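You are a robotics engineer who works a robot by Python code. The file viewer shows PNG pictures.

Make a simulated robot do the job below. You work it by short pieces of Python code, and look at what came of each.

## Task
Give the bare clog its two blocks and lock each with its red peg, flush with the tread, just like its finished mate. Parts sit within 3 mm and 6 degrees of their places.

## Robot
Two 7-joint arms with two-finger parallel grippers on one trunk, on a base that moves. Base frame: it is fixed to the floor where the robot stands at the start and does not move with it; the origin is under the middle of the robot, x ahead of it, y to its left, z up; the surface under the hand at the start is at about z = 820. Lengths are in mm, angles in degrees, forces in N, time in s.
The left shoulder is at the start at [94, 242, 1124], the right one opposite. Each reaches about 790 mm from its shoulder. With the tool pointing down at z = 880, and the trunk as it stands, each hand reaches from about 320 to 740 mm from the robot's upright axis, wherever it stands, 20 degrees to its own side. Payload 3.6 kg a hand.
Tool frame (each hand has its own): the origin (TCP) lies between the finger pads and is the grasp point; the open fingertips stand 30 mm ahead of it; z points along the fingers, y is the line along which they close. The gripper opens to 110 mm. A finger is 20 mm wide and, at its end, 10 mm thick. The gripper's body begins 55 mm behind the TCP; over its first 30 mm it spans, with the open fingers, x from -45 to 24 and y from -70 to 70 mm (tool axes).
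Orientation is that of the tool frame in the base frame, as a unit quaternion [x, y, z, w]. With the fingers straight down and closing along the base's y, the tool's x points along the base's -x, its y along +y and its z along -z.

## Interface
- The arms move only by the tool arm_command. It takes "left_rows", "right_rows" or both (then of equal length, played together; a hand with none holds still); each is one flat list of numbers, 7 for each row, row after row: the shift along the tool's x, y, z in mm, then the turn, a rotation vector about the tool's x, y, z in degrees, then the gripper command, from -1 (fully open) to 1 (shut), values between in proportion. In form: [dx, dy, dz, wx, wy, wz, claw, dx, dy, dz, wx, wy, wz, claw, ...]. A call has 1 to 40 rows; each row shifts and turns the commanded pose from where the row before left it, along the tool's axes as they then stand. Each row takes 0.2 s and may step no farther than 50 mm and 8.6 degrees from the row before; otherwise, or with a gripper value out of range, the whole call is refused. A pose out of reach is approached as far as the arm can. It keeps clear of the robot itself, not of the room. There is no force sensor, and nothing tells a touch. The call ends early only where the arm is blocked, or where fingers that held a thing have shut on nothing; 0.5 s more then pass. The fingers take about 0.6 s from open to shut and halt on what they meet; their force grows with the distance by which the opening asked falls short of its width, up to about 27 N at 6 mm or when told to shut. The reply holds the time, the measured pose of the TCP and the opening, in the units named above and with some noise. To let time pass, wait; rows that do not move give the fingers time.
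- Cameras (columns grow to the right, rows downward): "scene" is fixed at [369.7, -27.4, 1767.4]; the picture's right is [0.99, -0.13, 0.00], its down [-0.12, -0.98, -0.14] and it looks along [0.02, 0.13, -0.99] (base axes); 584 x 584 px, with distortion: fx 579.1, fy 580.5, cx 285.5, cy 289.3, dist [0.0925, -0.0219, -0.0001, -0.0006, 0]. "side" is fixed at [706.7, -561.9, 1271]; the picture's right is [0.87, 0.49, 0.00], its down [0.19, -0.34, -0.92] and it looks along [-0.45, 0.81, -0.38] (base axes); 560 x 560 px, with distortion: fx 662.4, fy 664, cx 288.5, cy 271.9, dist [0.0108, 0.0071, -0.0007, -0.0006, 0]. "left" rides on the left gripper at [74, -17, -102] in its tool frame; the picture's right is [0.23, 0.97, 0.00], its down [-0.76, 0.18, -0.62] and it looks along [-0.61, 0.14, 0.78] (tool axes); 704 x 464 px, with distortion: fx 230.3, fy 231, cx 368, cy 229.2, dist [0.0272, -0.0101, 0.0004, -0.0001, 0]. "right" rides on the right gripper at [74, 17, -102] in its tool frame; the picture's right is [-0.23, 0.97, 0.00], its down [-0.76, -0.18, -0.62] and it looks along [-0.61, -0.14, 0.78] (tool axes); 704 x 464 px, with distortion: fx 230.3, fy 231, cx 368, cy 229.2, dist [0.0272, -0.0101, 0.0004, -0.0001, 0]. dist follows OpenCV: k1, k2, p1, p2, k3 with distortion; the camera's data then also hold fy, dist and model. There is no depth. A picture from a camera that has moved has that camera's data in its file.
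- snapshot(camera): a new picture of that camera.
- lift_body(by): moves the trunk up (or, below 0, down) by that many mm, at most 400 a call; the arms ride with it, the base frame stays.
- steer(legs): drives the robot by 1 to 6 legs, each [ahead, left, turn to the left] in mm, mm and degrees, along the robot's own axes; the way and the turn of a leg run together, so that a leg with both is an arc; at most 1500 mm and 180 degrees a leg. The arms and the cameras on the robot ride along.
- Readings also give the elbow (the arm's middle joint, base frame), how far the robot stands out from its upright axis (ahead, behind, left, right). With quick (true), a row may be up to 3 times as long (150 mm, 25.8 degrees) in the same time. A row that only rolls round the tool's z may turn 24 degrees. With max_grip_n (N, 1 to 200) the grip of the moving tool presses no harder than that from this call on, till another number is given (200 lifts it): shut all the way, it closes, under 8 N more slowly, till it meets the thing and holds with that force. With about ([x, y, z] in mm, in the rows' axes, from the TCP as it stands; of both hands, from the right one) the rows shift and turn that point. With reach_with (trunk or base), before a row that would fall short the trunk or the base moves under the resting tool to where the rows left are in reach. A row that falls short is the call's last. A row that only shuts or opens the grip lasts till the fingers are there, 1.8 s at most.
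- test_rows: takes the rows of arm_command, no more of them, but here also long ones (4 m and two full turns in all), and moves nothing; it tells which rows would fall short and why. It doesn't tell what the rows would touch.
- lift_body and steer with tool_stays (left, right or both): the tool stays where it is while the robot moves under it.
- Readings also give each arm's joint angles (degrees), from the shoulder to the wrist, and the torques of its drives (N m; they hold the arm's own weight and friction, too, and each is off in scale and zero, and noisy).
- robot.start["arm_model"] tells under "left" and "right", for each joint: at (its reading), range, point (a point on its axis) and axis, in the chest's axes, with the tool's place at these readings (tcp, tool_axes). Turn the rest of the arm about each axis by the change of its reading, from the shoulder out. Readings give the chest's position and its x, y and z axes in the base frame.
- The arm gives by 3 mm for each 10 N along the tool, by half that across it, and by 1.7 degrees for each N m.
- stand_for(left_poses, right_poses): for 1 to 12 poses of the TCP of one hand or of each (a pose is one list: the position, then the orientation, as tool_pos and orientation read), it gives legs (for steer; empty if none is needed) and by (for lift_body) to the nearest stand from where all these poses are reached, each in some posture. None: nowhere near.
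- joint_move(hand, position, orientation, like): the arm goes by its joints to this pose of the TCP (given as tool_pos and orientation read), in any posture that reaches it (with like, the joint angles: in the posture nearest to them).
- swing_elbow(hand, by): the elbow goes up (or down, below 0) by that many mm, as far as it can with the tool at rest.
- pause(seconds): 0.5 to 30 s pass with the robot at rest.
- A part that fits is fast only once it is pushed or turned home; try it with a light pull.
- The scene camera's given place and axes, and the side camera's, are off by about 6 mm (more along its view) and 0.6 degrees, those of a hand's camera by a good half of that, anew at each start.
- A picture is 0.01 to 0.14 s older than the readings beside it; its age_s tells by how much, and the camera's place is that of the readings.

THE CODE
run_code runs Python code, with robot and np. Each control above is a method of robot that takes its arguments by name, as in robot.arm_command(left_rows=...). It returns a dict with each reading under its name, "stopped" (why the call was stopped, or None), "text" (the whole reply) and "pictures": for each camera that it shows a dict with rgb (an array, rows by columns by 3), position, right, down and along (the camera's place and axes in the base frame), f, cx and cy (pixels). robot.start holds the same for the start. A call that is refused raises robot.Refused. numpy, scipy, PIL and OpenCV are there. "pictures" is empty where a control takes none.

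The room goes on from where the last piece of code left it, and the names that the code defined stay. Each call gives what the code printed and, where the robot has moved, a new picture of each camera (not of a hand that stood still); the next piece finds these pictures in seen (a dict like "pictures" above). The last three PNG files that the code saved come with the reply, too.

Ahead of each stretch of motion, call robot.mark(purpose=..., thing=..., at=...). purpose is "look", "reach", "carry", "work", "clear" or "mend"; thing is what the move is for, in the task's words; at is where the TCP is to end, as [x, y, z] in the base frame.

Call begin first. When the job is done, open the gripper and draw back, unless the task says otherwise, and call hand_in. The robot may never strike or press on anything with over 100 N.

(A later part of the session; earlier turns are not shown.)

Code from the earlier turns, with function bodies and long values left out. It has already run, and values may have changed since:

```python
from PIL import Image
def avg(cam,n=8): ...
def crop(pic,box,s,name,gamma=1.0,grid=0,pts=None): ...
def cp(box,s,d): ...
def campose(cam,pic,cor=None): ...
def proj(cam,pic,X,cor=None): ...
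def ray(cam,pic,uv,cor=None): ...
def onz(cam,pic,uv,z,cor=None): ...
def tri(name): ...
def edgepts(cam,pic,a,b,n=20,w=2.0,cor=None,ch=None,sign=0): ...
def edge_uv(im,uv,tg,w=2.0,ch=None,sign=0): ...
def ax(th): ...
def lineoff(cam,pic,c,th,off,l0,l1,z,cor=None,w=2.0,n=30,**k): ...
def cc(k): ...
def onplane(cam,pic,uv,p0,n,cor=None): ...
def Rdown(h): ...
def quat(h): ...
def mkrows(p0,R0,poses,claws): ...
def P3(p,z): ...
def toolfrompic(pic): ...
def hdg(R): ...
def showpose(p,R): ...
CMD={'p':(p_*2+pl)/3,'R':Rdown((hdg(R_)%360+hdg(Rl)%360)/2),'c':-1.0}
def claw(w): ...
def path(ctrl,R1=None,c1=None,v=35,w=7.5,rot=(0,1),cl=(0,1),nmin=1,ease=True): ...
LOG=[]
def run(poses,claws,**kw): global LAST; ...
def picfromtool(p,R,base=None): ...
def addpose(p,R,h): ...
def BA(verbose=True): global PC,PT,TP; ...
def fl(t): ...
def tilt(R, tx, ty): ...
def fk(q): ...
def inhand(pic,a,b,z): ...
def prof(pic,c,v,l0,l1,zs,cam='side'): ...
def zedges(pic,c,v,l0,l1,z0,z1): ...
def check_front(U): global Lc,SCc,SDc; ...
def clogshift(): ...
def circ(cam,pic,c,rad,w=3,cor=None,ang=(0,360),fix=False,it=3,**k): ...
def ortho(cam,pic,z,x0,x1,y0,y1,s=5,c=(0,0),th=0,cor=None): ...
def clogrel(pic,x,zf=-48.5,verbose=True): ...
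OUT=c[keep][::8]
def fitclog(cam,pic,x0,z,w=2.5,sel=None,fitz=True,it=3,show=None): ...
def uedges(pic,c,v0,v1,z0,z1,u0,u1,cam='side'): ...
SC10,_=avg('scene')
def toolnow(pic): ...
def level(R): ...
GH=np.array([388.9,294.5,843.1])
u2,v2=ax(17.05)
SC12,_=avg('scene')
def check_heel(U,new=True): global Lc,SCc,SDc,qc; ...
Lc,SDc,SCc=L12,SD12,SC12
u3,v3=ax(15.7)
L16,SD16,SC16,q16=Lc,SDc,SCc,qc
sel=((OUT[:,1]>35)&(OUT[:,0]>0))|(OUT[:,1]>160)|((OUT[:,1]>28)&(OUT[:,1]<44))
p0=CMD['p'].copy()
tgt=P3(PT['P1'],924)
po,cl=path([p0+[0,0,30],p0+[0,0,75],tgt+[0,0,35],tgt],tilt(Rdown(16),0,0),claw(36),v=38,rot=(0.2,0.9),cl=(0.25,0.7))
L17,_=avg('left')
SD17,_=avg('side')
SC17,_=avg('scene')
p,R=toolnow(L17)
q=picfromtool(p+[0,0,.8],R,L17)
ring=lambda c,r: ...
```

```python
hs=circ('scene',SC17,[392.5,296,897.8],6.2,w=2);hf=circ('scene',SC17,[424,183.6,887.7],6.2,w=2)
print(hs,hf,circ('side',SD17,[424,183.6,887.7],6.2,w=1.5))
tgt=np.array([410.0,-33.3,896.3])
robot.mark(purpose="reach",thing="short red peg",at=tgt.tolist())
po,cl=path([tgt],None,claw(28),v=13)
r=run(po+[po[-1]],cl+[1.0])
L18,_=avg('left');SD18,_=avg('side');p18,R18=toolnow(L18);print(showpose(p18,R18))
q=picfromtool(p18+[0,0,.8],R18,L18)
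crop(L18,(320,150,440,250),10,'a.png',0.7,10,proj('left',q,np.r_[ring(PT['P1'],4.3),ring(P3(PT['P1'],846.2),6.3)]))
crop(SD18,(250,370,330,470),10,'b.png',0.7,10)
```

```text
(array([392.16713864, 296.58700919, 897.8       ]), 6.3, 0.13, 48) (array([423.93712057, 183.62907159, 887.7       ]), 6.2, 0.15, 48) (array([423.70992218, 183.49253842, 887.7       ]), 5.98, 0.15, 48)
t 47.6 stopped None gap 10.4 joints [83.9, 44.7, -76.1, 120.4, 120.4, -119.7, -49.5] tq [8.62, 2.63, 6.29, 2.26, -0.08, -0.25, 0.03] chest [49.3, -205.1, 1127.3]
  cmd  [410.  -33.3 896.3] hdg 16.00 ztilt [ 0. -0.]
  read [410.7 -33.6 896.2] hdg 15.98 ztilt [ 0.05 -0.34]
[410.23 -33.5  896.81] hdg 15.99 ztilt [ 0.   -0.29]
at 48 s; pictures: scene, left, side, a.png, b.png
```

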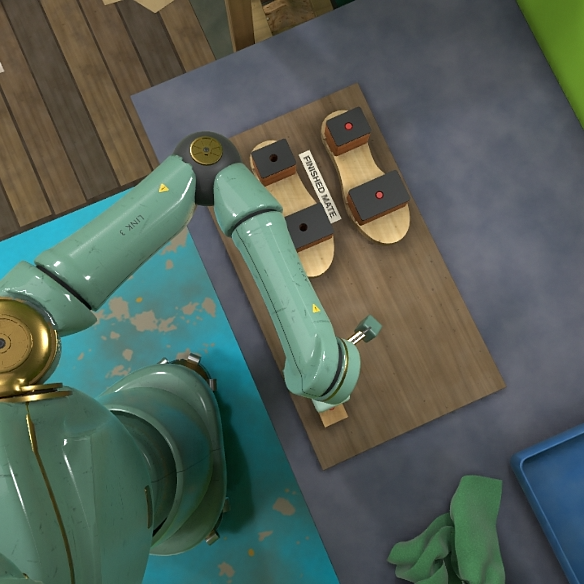

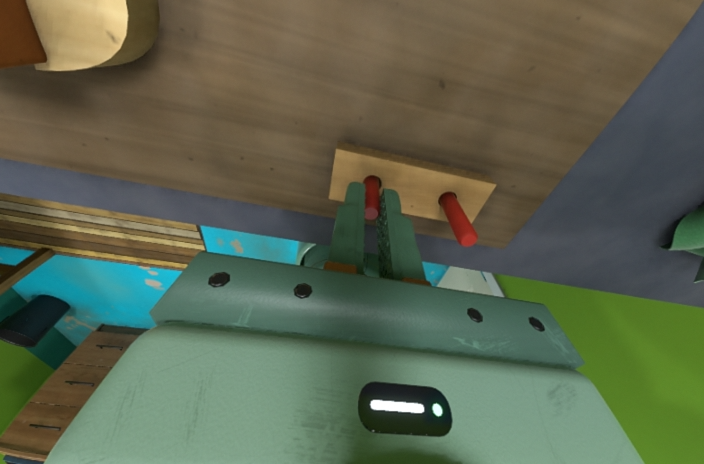

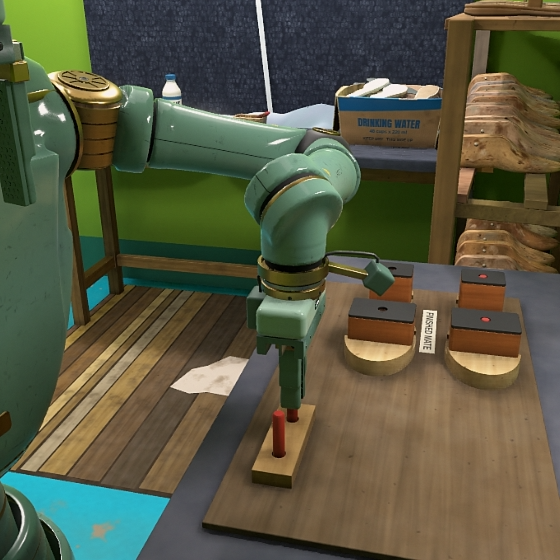

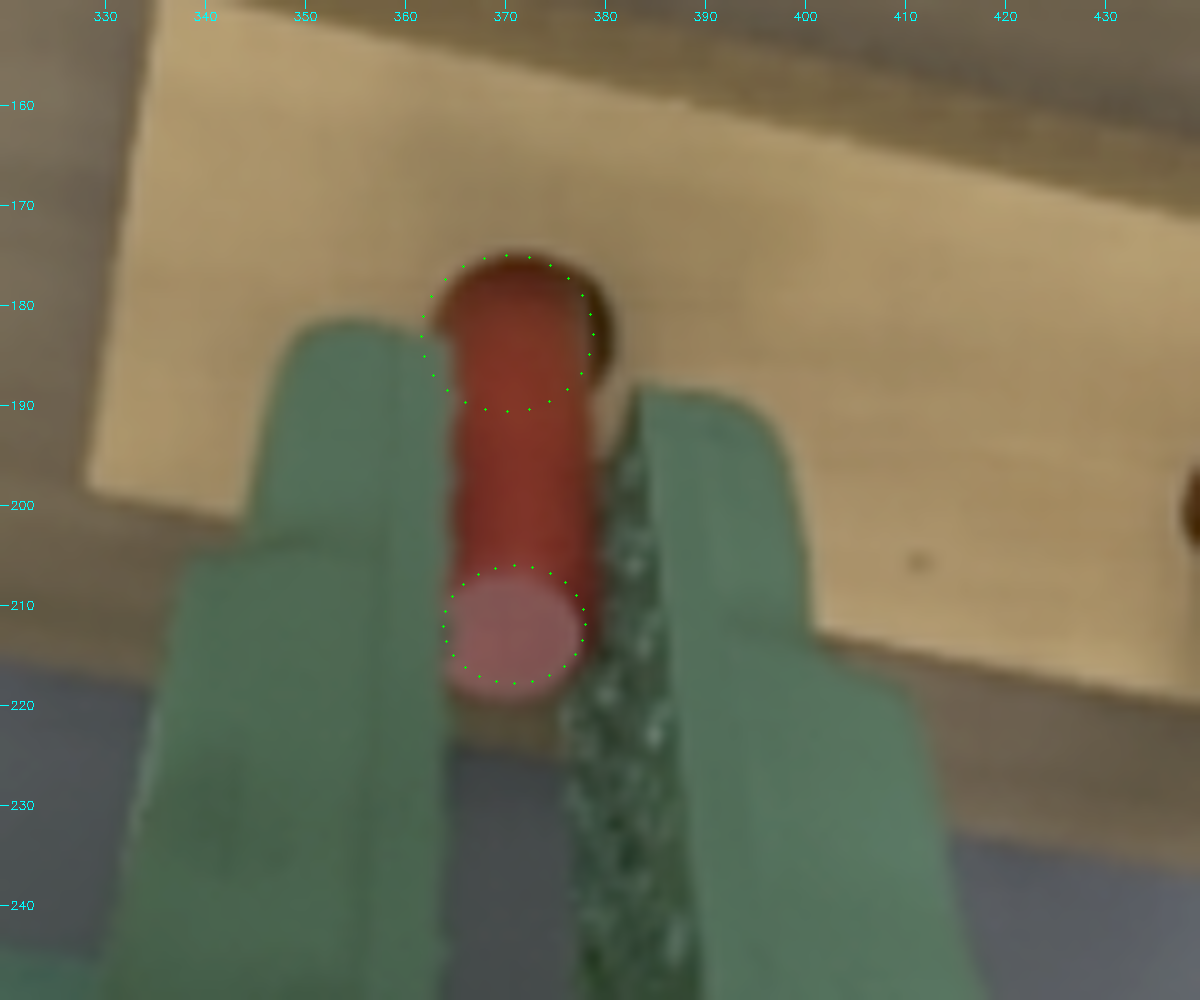

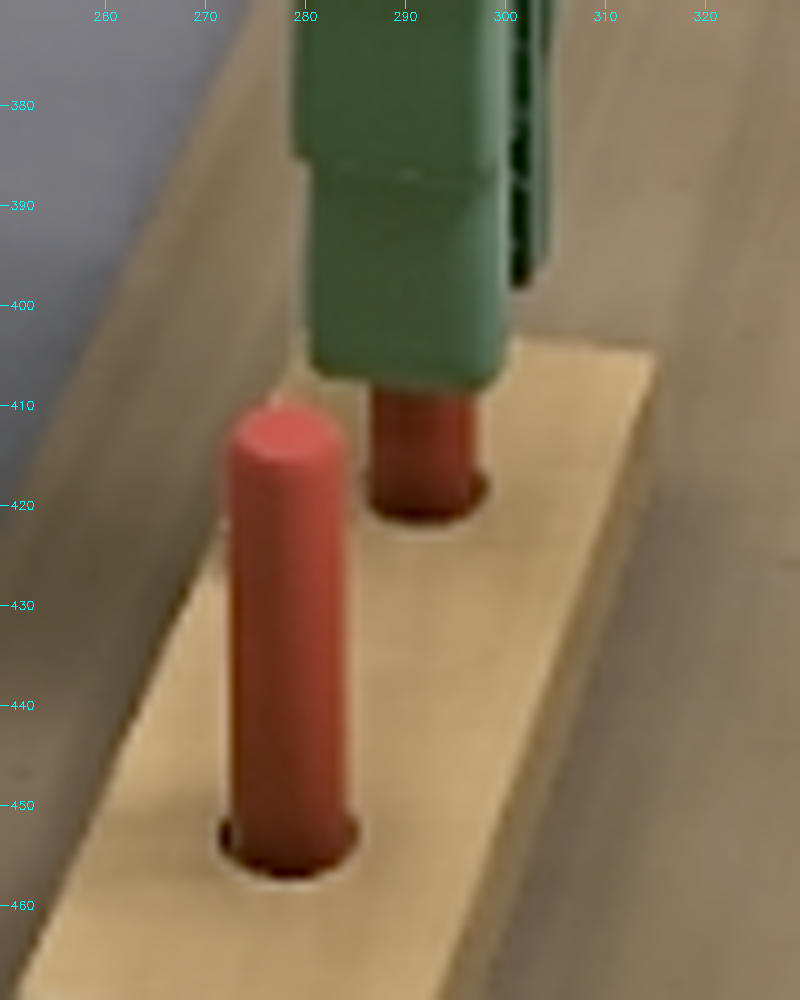

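```python
HF=np.array([423.9,183.6,887.7]);HH=np.array([392.2,296.5,897.8])
p0=CMD['p'].copy();tgt=np.array([424.4,183.9,959.8])
robot.mark(purpose="carry",thing="short red peg",at=tgt.tolist())
po,cl=path([p0+[0,0,20],p0+[0,0,40],p0+[2,35,82],tgt+[0,0,22],tgt],tilt(Rdown(16),0,0.1),v=28)
for p,R in po:print(p.round(1))
r=run(po,cl)
L19,_=avg('left');SD19,_=avg('side');p,R=toolnow(L19);print(showpose(p,R))
q=picfromtool(p+[0,0,.8],R,L19)
crop(L19,(320,140,440,240),10,'a.png',0.7,10,proj('left',q,ring(HF,6.3)))
crop(SD19,(350,255,420,330),14,'b.png',0.7,5,proj('side',SD19,ring(HF,6.3)))
```

```text
[410.  -33.3 904.2]
[410.  -33.3 920.2]
[410.4 -26.7 942.7]
[411.3 -10.  962.4]
[412.9  14.  972.1]
[414.6  39.6 976.7]
[416.4  65.6 979. ]
[418.1  91.6 980. ]
[419.9 117.6 980.1]
[421.7 143.5 978.6]
[423.3 167.  974.3]
[424.2 181.  966.9]
[424.4 183.9 959.8]
t 50.7 stopped None gap 10.4 joints [85.6, 74.4, -66.2, 111.6, 131.5, -123.1, -84.8] tq [7.2, 2.43, 6.73, 1.02, -0.19, 0.11, 0.11] chest [49.3, -204.8, 1127.2]
  cmd  [424.4 183.9 959.8] hdg 16.00 ztilt [0.  0.1]
  read [425.5 184.  958.5] hdg 15.98 ztilt [-0.03  0.23]
[425.57 184.02 958.92] hdg 15.99 ztilt [-0.03  0.18]
at 51 s; pictures: scene, left, side, a.png, b.png
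```

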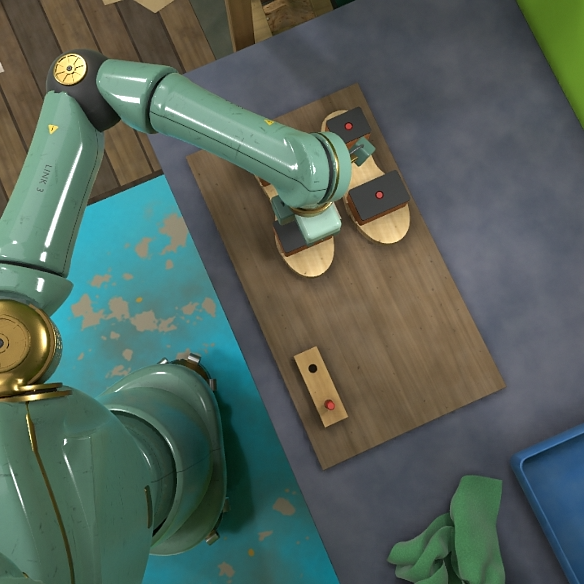

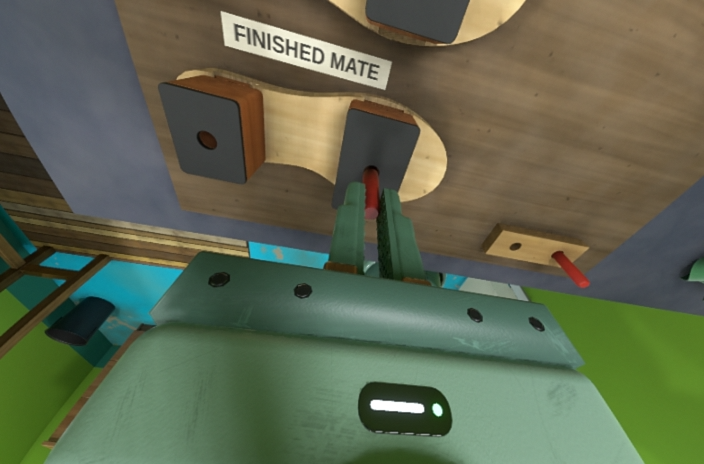

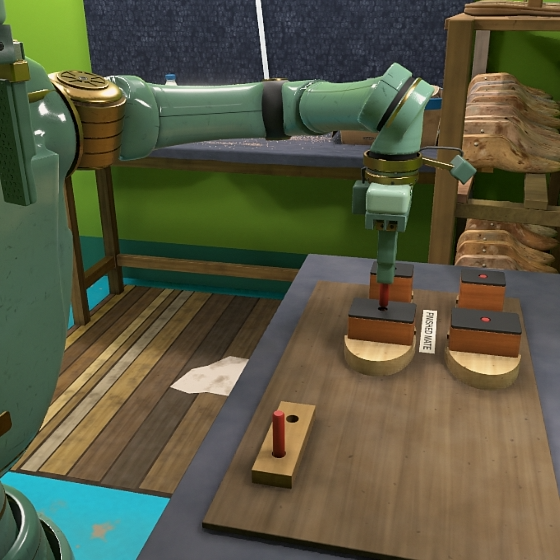

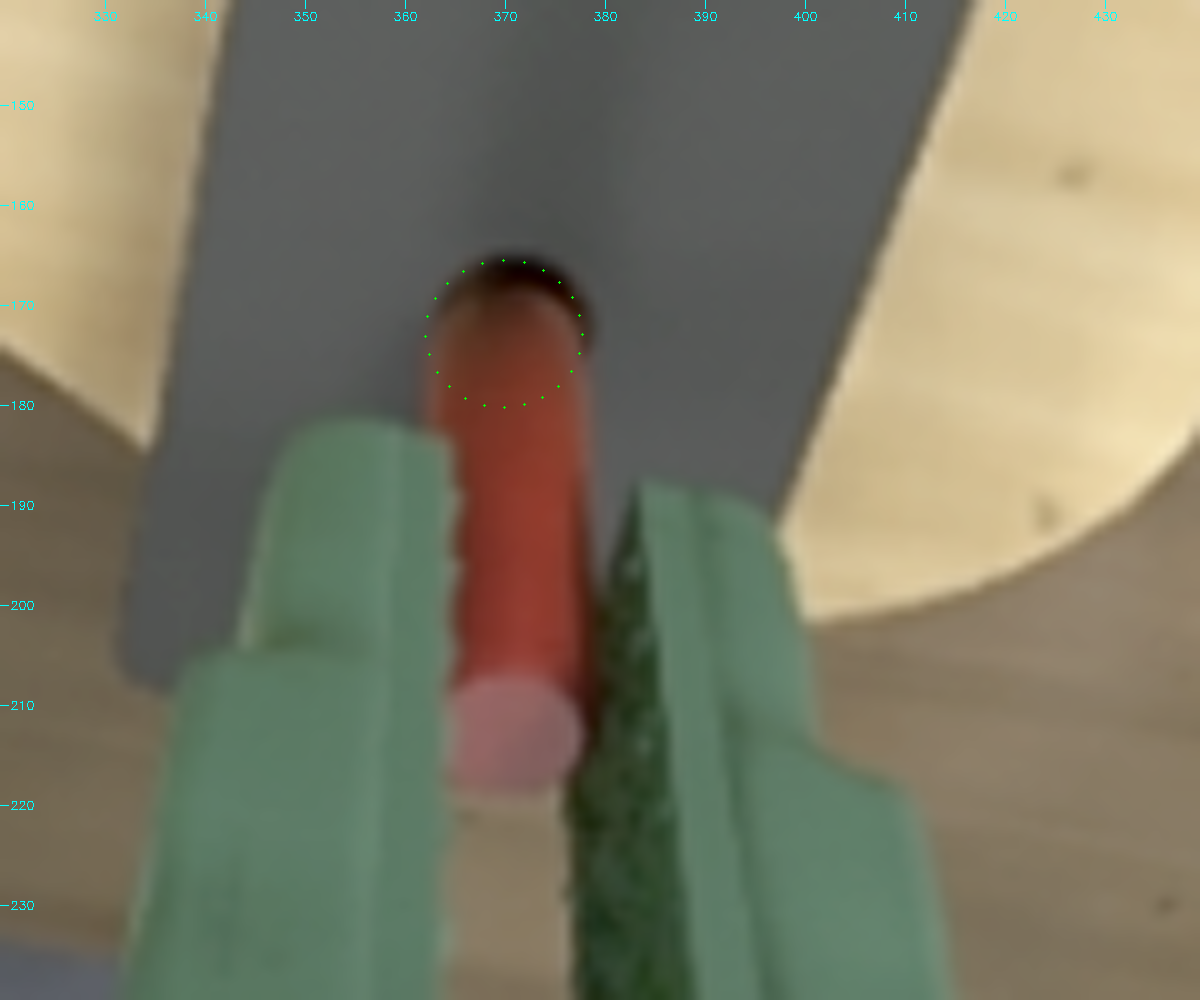

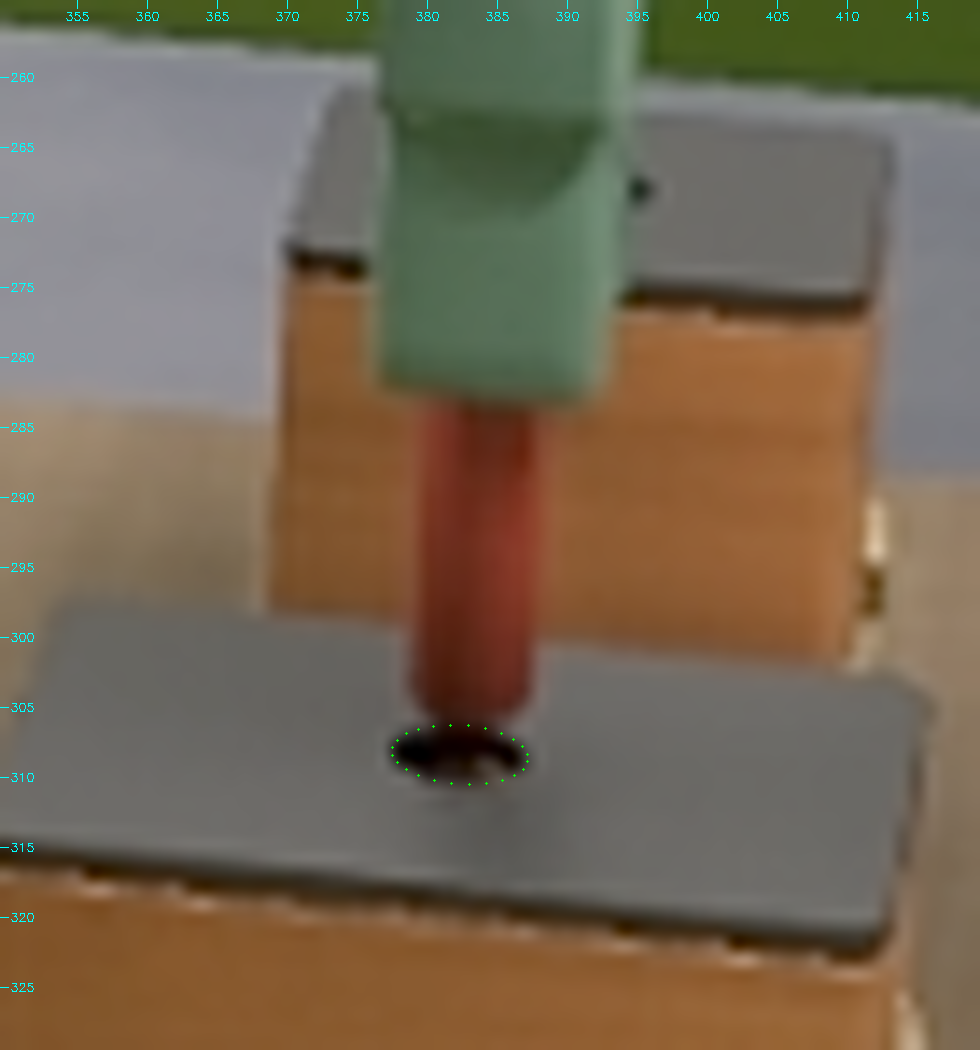

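```python
u3,v3=ax(15.8)
p0=CMD['p'].copy();d0=-0.7*u3-1.0*v3;tgt=p0+d0+[0,0,-13]
robot.mark(purpose="work",thing="short red peg",at=tgt.tolist())
r=run(*path([p0+d0+[0,0,-0.5],p0+d0+[0,0,-3],tgt],v=3.5))
def pegcheck(H):
    global Lc,SDc,SCc
    Lc,_=avg('left',5);SDc,_=avg('side',6);SCc,_=avg('scene',3);p,R=toolnow(Lc);print('tool',showpose(p,R),'u,v',((p-H)@u3).round(2),((p-H)@v3).round(2))
    q=picfromtool(p+[0,0,.8],R,Lc);a=41.5 if H is HF else 29.6
    print('block ends',uedges(SDc,H,-15,15,H[2],H[2],-a-3,-a+3),uedges(SDc,H,-15,15,H[2],H[2],a-3,a+3),'before',uedges(SD17,H,-15,15,H[2],H[2],-a-3,-a+3),uedges(SD17,H,-15,15,H[2],H[2],a-3,a+3))
    crop(Lc,(320,140,440,240),9,'a.png',0.7,10,proj('left',q,ring(H,6.3)))
    c=proj('side',SDc,H)[0].round().astype(int)
    crop(SDc,(c[0]-40,c[1]-45,c[0]+40,c[1]+25),12,'b.png',0.7,5,proj('side',SDc,ring(H,6.3)))
pegcheck(HF)
```

```text
t 51.9 stopped None gap 10.4 joints [83.5, 74.4, -66.3, 111.9, 128.9, -120.6, -86.1] tq [7.23, 3.74, 7.08, 1.03, -0.21, 0.14, 0.05] chest [49.2, -204.9, 1127.2]
  cmd  [424.   182.75 946.8 ] hdg 16.00 ztilt [0.  0.1]
  read [424.7 182.5 946.1] hdg 15.98 ztilt [-0.15  0.21]
tool [424.87 182.9  945.8 ] hdg 15.99 ztilt [-0.13  0.18] u,v 0.75 -0.94
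block ends [(-42.5, 0.6)] [(41.85, 0.9)] before [(-41.95, 1.3)] [(40.9, 0.8), (42.6, 0.9)]
at 52 s; pictures: scene, left, side, a.png, b.png
```

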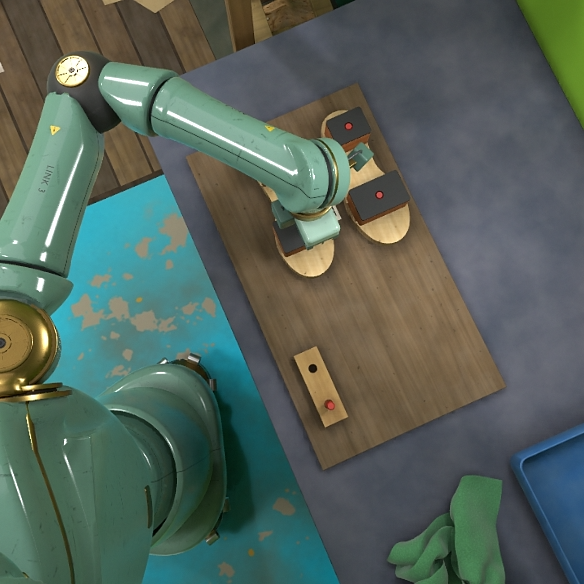

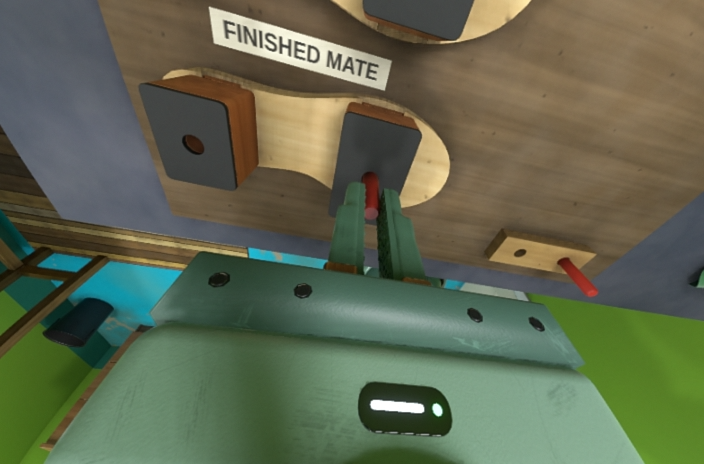

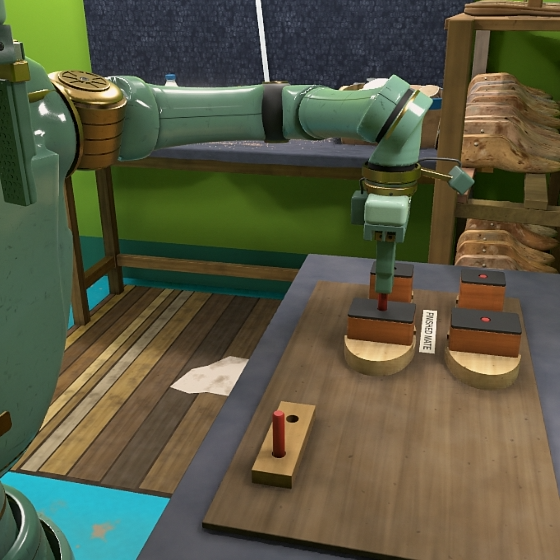

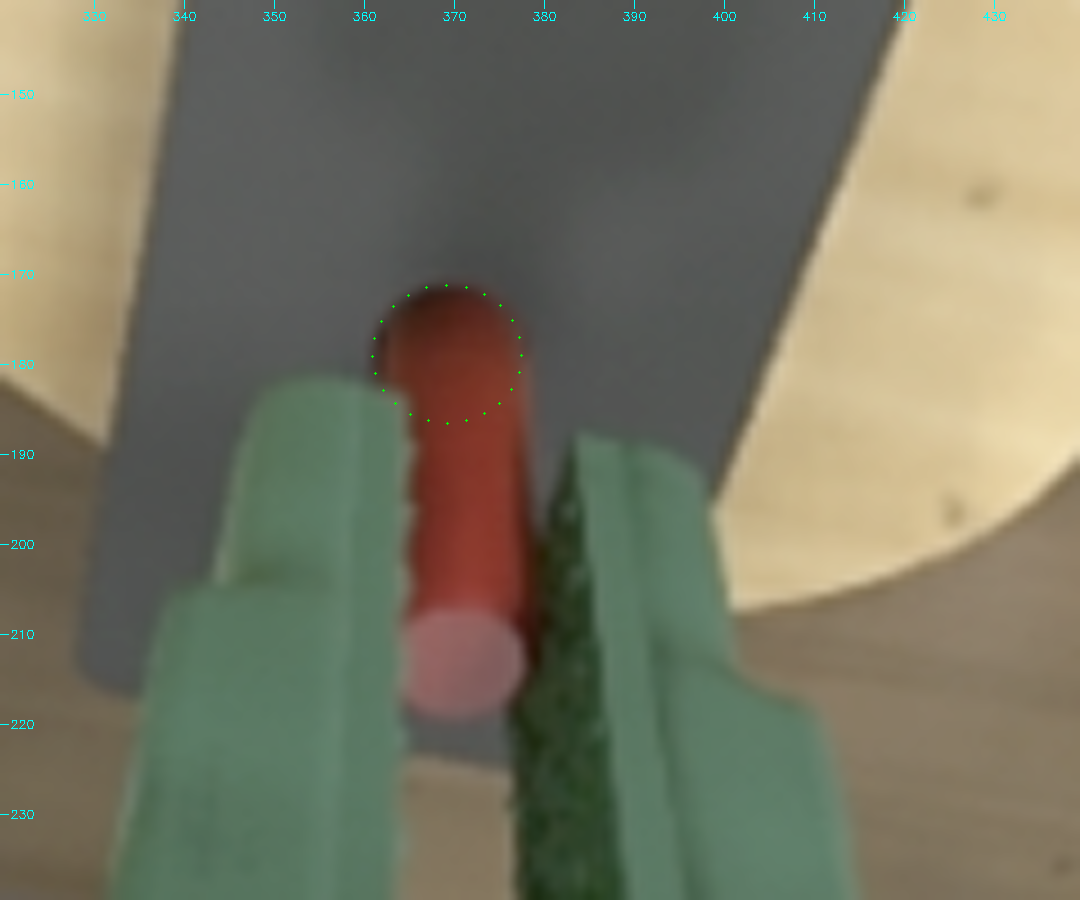

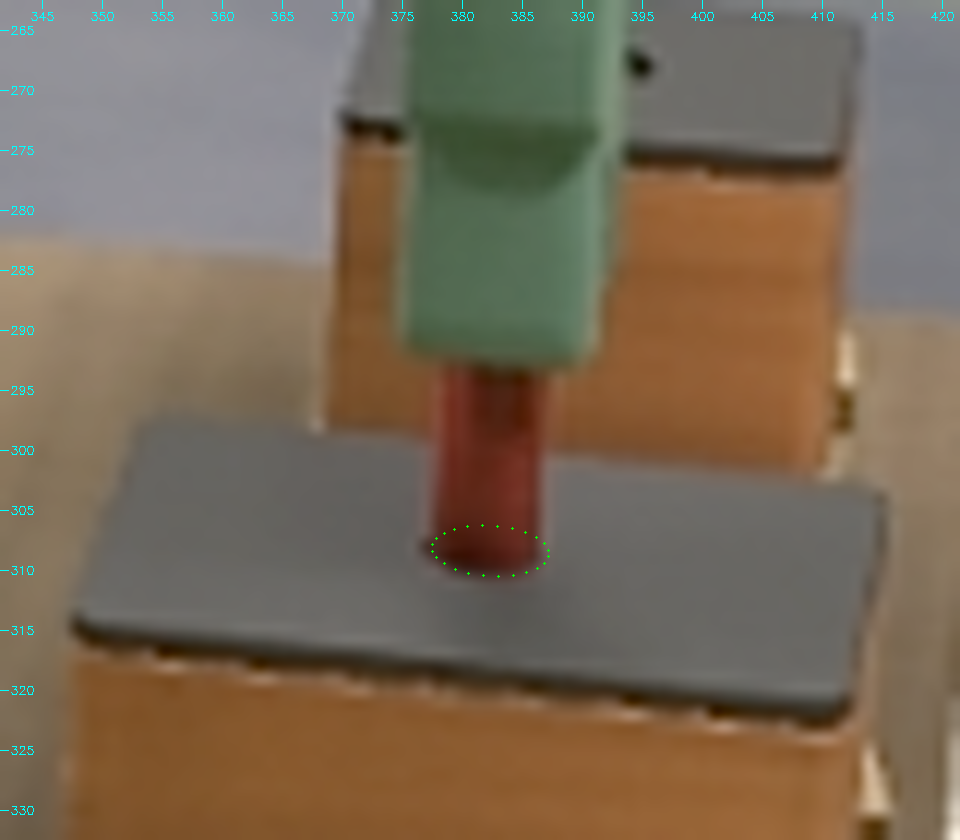

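```python
p0=CMD['p'].copy();d0=0.5*v3;tgt=p0+d0+[0,0,-25.5]
robot.mark(purpose="work",thing="short red peg",at=tgt.tolist())
r=run(*path([p0+d0+[0,0,-4],tgt],v=5))
pegcheck(HF);Image.open('b.png').save('c.png')
r=run([(CMD['p'],CMD['R'])],[claw(20)])
pegcheck(HF)
```

```text
t 53.6 stopped None gap 10.4 joints [79.7, 74.7, -66.3, 112.3, 124.0, -115.8, -89.0] tq [7.07, 4.35, 6.88, 1.44, -0.01, 0.08, 0.05] chest [49.3, -204.8, 1127.2]
  cmd  [423.86 183.23 921.3 ] hdg 16.00 ztilt [0.  0.1]
  read [424.4 182.7 921.8] hdg 15.98 ztilt [-0.03  0.23]
tool [423.71 183.   922.3 ] hdg 15.95 ztilt [-0.05  0.18] u,v -0.35 -0.52
block ends [(-43.4, 0.6)] [(40.7, 0.9)] before [(-41.95, 1.3)] [(40.9, 0.8), (42.6, 0.9)]
t 54.4 stopped None gap 19.7 joints [79.7, 74.7, -66.3, 112.4, 124.0, -115.8, -88.9] tq [7.21, 3.2, 6.74, 1.14, -0.08, 0.02, 0.03] chest [49.2, -204.8, 1127.3]
  cmd  [423.86 183.23 921.3 ] hdg 16.00 ztilt [0.  0.1]
  read [424.1 182.2 921.9] hdg 15.98 ztilt [-0.03  0.23]
tool [423.44 182.55 922.36] hdg 15.95 ztilt [-0.05  0.18] u,v -0.73 -0.89
block ends [(-43.5, 0.6)] [(40.65, 0.8)] before [(-41.95, 1.3)] [(40.9, 0.8), (42.6, 0.9)]
at 54 s; pictures: scene, left, side, c.png, a.png, b.png
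```

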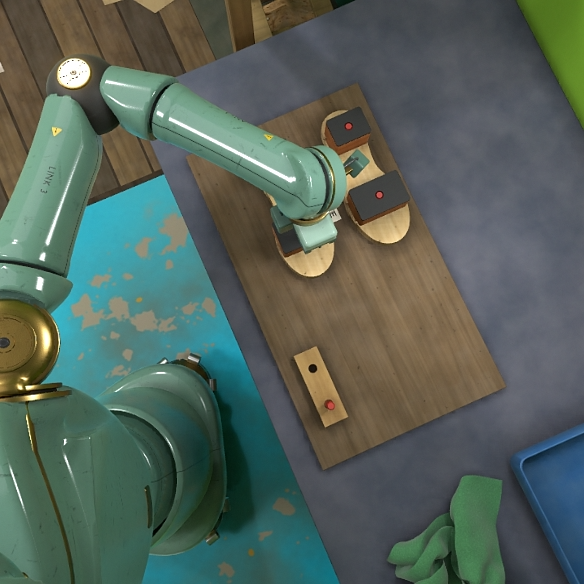

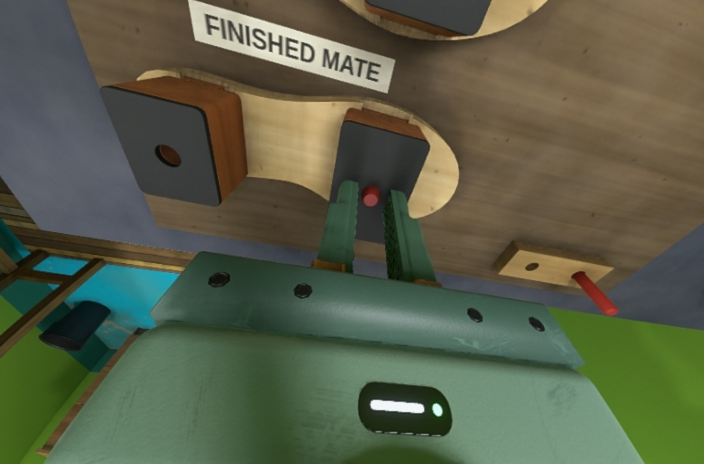

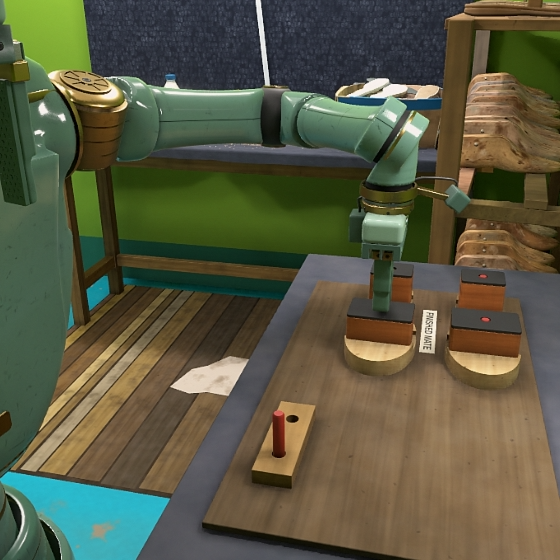

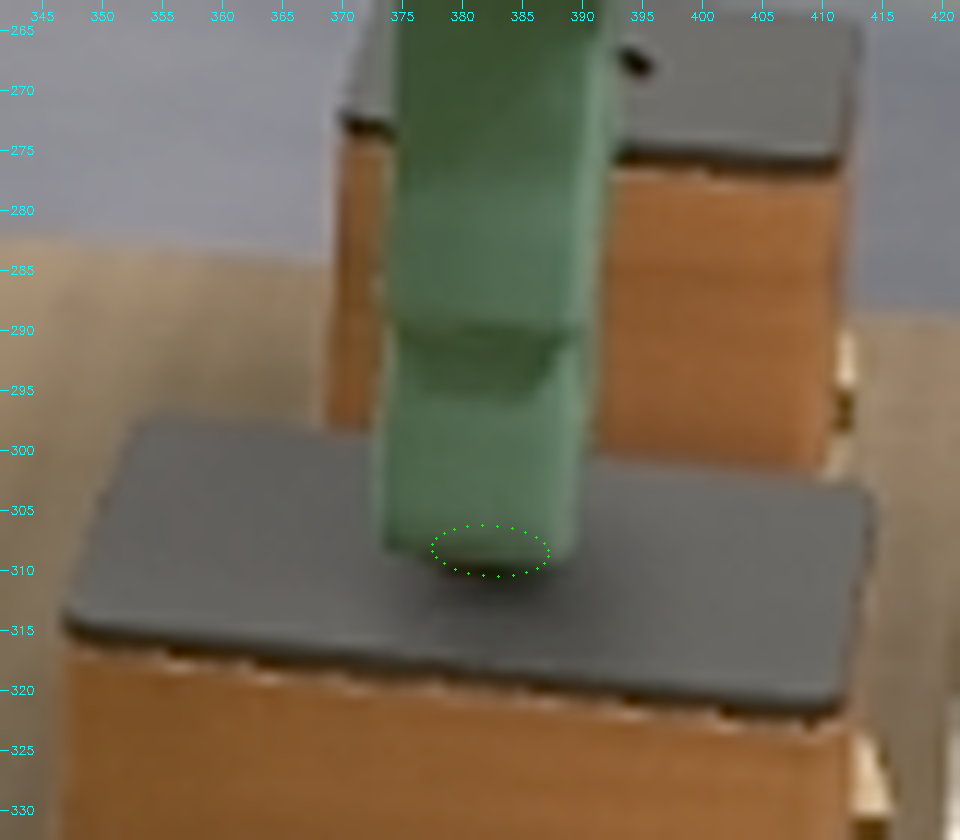

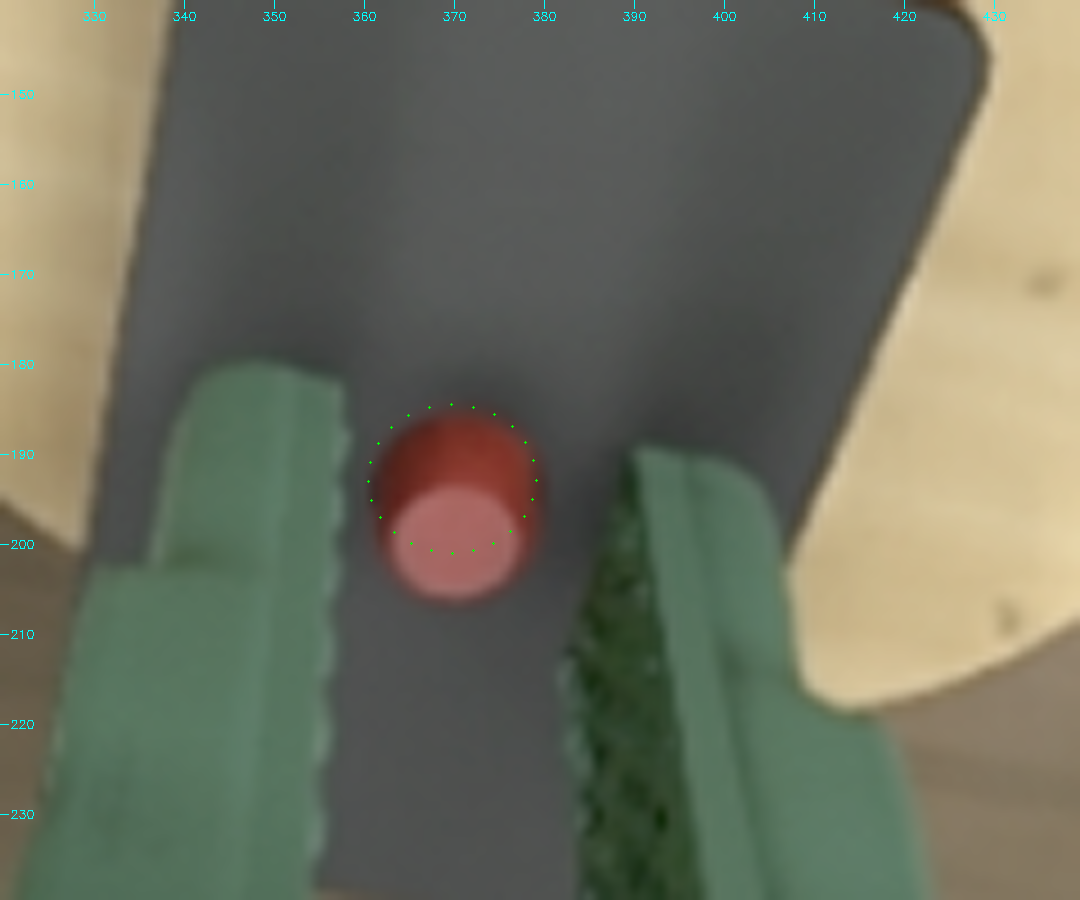

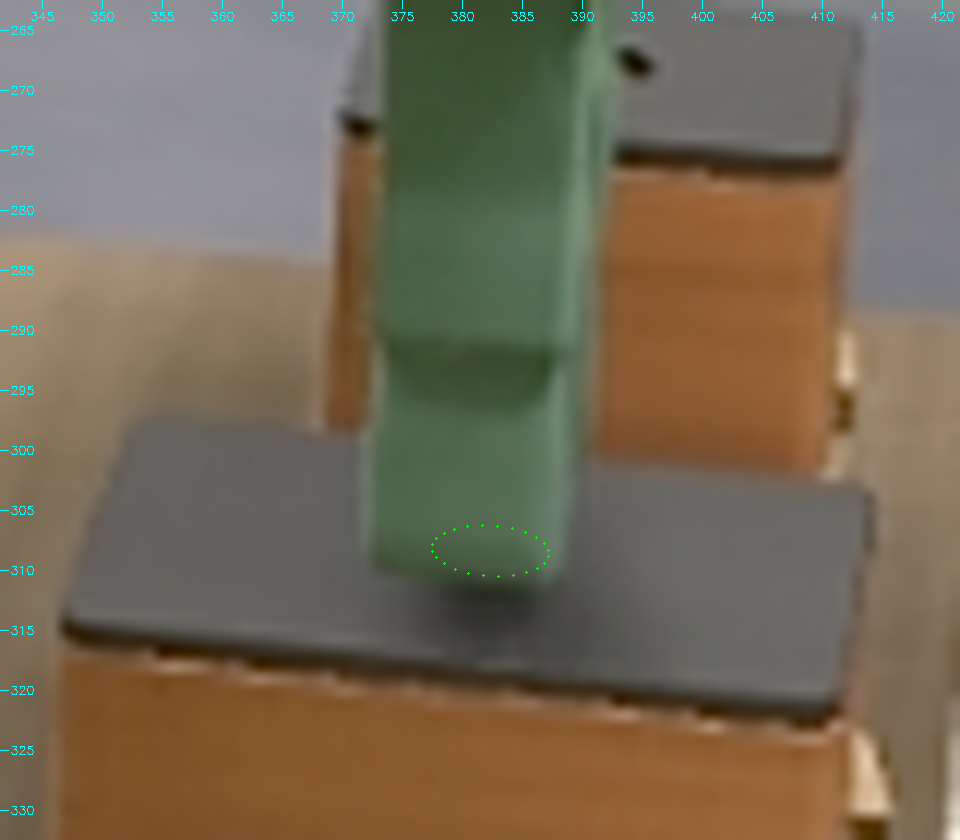

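```python
p,R=toolnow(Lc);q=picfromtool(p+[0,0,.8],R,Lc)
sel=((OUT[:,0]>0)&(((OUT[:,1]>35)&(OUT[:,1]<90))|(OUT[:,1]<-35)))|(OUT[:,1]<-55)|((OUT[:,0]<0)&(OUT[:,1]>50)&(OUT[:,1]<88))
f=fitclog('left',q,[423.5,183,15.7],852.1,sel=sel,w=3);print(f);x=f[0];dz=x[3]-852.1;uc,vc=ax(x[2]);gf=np.array([x[0],x[1],0])
print('front ends',[fl(lineoff('left',q,gf,x[2]+90,s*41.5,-20,-12 if s>0 else 20,887.7+dz,w=2.5,ch=[1,1,1],sign=0)) for s in(1,-1)],[fl(lineoff('left',q,gf,x[2],s*26.7,10,35,887.7+dz,w=2)) for s in(1,-1)])
h=circ('left',q,HH+[0,0,dz],6.3);print('heel hole rel',(h[0]-gf)@uc,(h[0]-gf)@vc,h)
for z in(894,896,898):
    c=circ('left',q,onz('left',q,[370.3,199.7],z+dz)[0],4.4,w=1.5);print(z,((c[0]-gf)@uc).round(2),((c[0]-gf)@vc).round(2),c[1:])
print('toe',fitclog('scene',SCc,[423.3,182.7,16.4],852.1,sel=OUT[:,1]<-45,fitz=False),fitclog('scene',SC16,[423.3,182.7,16.4],852.1,sel=OUT[:,1]<-45,fitz=False))
Image.fromarray(ortho('left',q,x[3],-60,70,-85,180,5,gf,x[2])).save('a.png')
```

```text
(array([424.55685147, 183.34290014,  15.82695589, 852.07537513]), 0.1, 112)
front ends [(42.98, 105.85, 0.06, 30.0), (-41.03, 105.55, 0.03, 28.0)] [(26.46, 15.7, 0.03, 27.0), (-26.75, 15.35, 0.04, 29.0)]
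heel hole rel 0.9192024614432284 116.7799552199082 (array([393.59146967, 295.94639922, 897.77537513]), 6.33, 0.0, 48)
894 -2.06 -0.2 (4.59, 0.01, 48)
896 -0.88 0.1 (4.52, 0.01, 48)
898 0.29 0.39 (4.45, 0.01, 48)
toe (array([423.70247785, 182.82547605,  15.60199186, 852.10010959]), 0.09, 54) (array([423.46505856, 182.76671421,  16.10615852, 852.10009977]), 0.1, 54)
at 54 s; pictures: a.png
```

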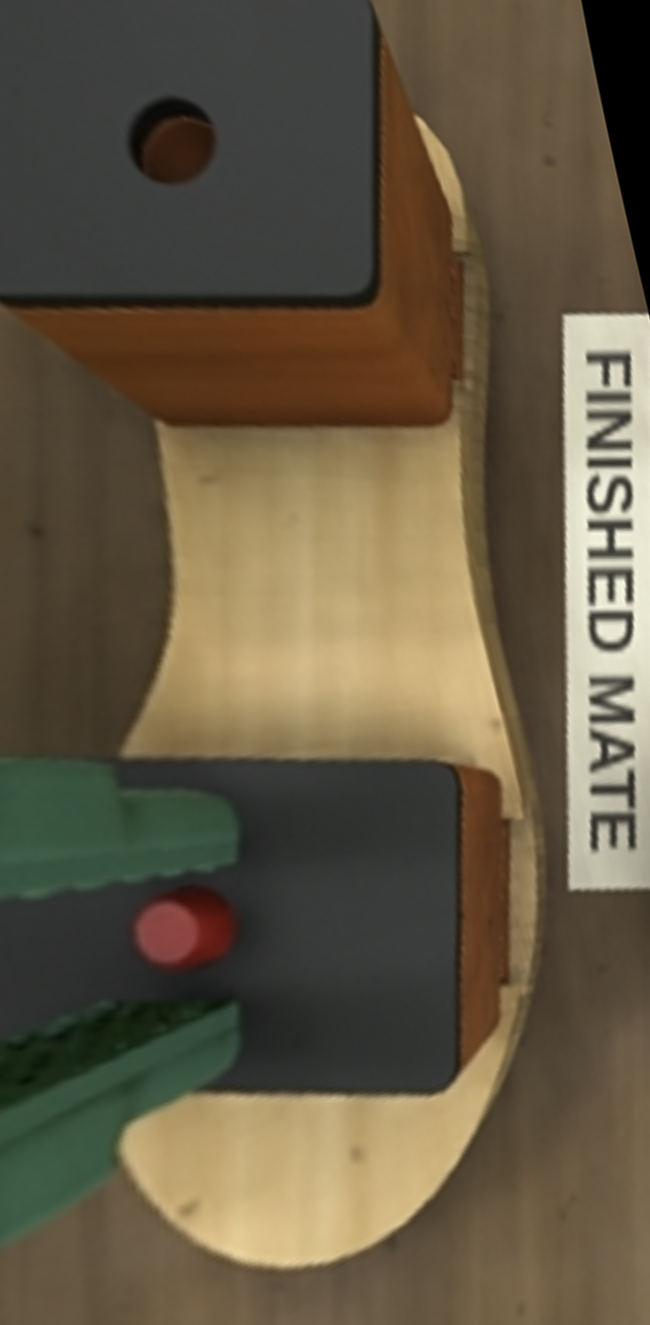

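```python
p0=CMD['p'].copy();up=p0+[0,0,6.5];tgt=p0+1.0*u3+0.4*v3;tgt[2]=913.8
robot.mark(purpose="work",thing="short red peg",at=tgt.tolist())
po,cl=path([up],v=4)
r=run(po+[po[-1]],cl+[1.0])
assert r['left_finger_gap']<2
r=run(*path([tgt],v=3.5))
pegcheck(HF)
```

```text
t 55.8 stopped None gap 0.0 joints [80.6, 74.5, -66.2, 112.3, 125.3, -117.2, -88.0] tq [7.69, 3.19, 6.94, 1.07, -0.05, -0.03, 0.1] chest [49.3, -204.8, 1127.3]
  cmd  [423.86 183.23 927.8 ] hdg 16.00 ztilt [0.  0.1]
  read [424.5 180.9 927. ] hdg 15.98 ztilt [-0.15  0.21]
t 57.0 stopped None gap 0.0 joints [78.6, 74.5, -66.1, 111.7, 122.8, -114.6, -90.1] tq [5.06, 4.13, 5.1, -0.18, -0.89, -0.2, -0.01] chest [46.5, -204.4, 1127.8]
  cmd  [424.72 183.89 913.8 ] hdg 16.00 ztilt [0.  0.1]
  read [424.3 184.9 916.8] hdg 15.87 ztilt [-0.02  0.11]
tool [425.13 184.   917.1 ] hdg 15.88 ztilt [-0.01  0.1 ] u,v 1.29 0.05
block ends [(-42.95, 0.6)] [(40.95, 1.0)] before [(-41.95, 1.3)] [(40.9, 0.8), (42.6, 0.9)]
at 57 s; pictures: scene, left, side, a.png, b.png
```

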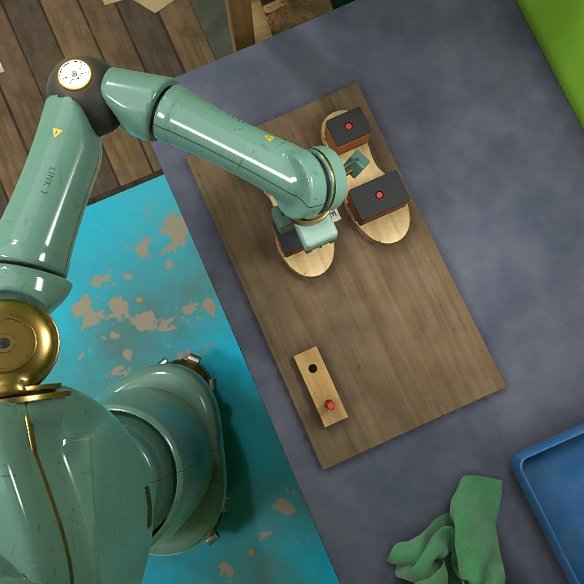

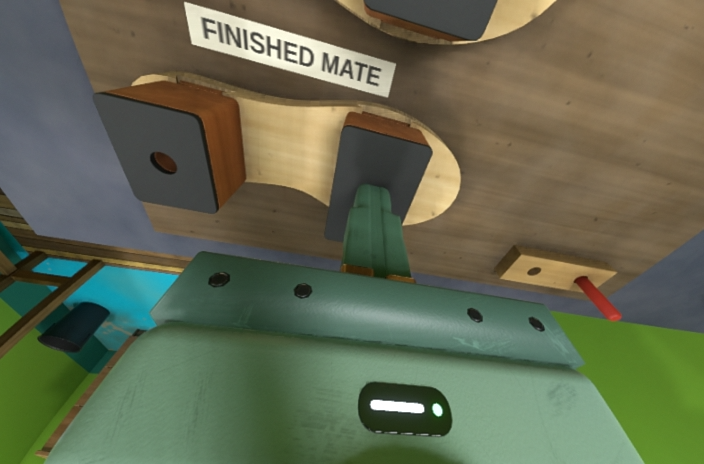

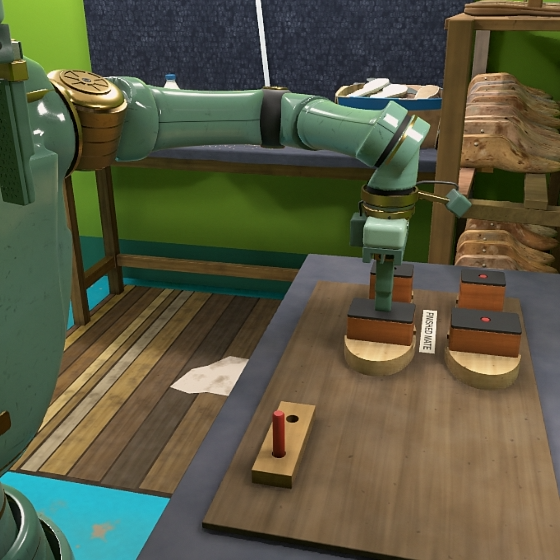

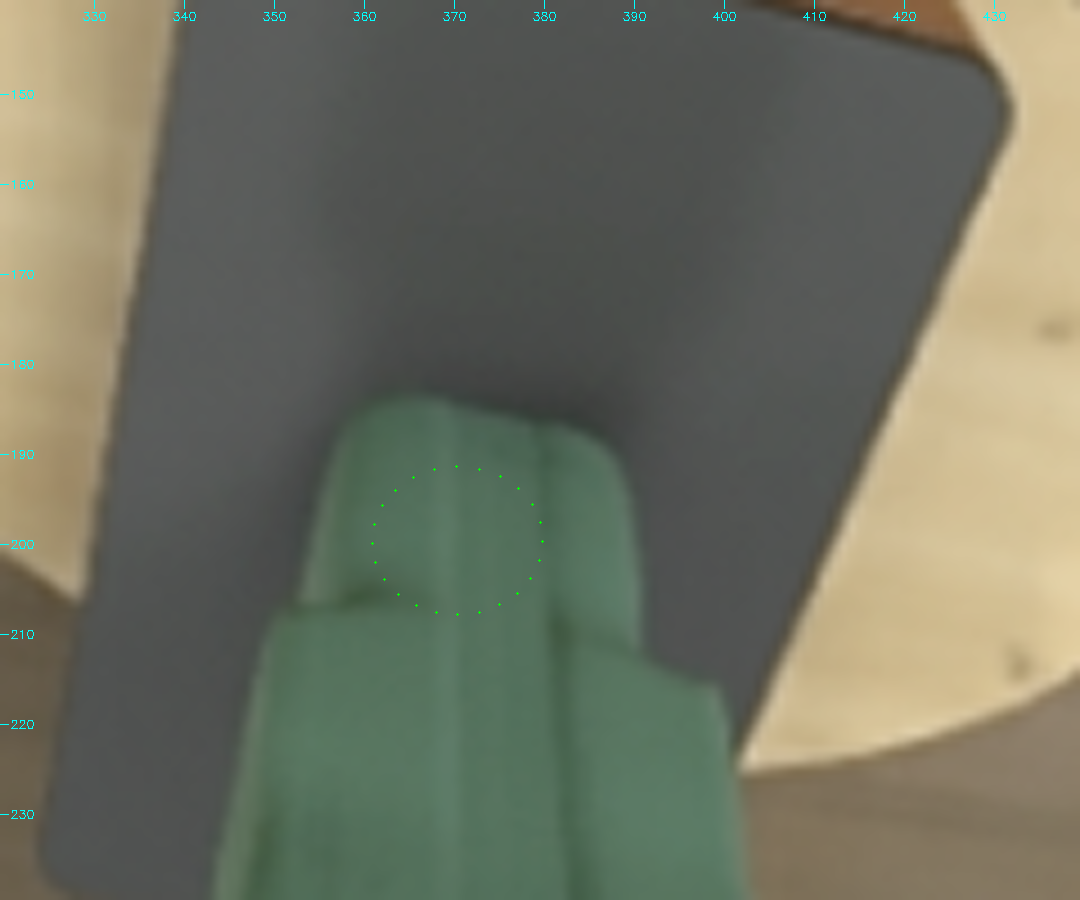

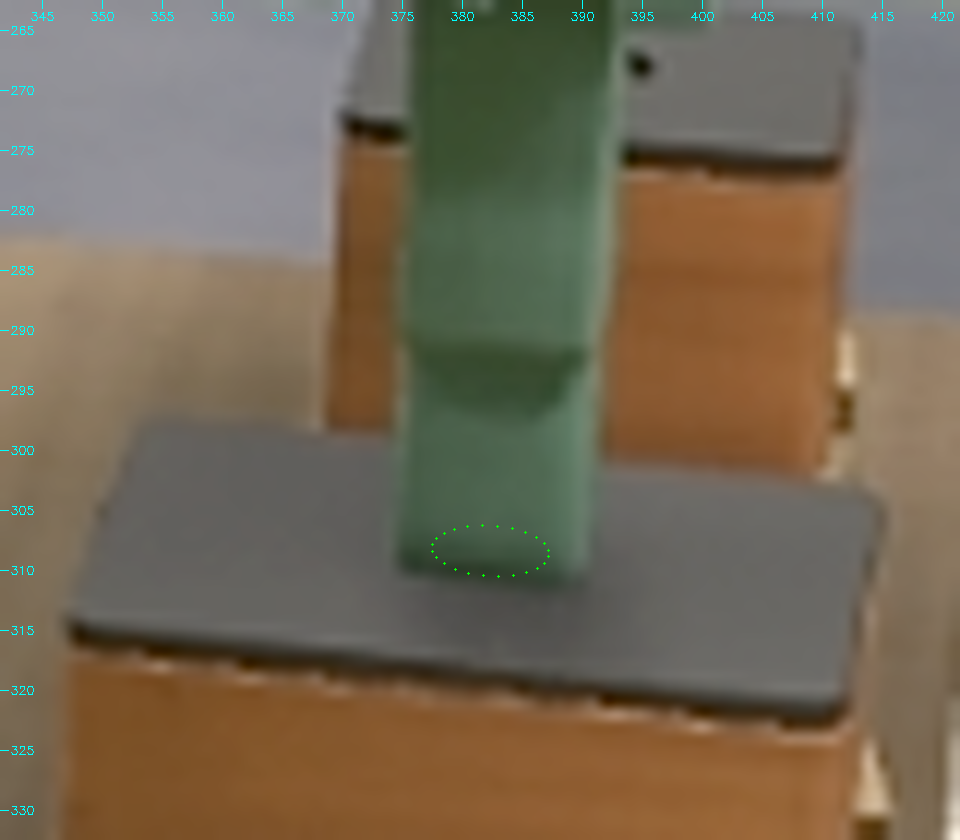

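```python
def tipheight(x0,sel,top):
    p,R=toolnow(Lc);q=picfromtool(np.zeros(3),level(R),Lc)
    f=fitclog('left',q,x0,-30-top,sel=sel,w=3,it=4);print(f,'fingertips above tread',round(-f[0][3]-30-top,2))
selF=sel
tipheight([-0.7,0,0],selF,35.6)
LOG.pop()
tgt=CMD['p']+[0,0,-3.5]
robot.mark(purpose="work",thing="short red peg",at=tgt.tolist())
r=run(*path([tgt],v=3.5));LOG.pop()
pegcheck(HF);tipheight([-0.7,0,0],selF,35.6)
import os
os.remove('a.png');os.remove('b.png')
```

```text
(array([ -0.42856952,  -0.31058522,  -0.1412607 , -65.77468774]), 0.1, 112) fingertips above tread 0.17
t 57.7 stopped None gap 0.0 joints [78.5, 74.4, -66.1, 111.6, 122.7, -114.5, -90.2] tq [3.2, 2.13, 2.19, 0.6, -0.25, 0.26, 0.03] chest [46.8, -205.8, 1127.8]
  cmd  [424.72 183.89 910.3 ] hdg 16.00 ztilt [0.  0.1]
  read [424.3 184.8 916.8] hdg 15.87 ztilt [0.1  0.13]
tool [425.34 183.8  916.69] hdg 15.87 ztilt [0.04 0.1 ] u,v 1.44 -0.2
block ends [(-42.85, 0.6)] [(41.0, 0.9)] before [(-41.95, 1.3)] [(40.9, 0.8), (42.6, 0.9)]
(array([ -0.3871626 ,  -0.26994648,  -0.12481695, -65.76101552]), 0.1, 112) fingertips above tread 0.16
at 58 s; pictures: scene, side
```

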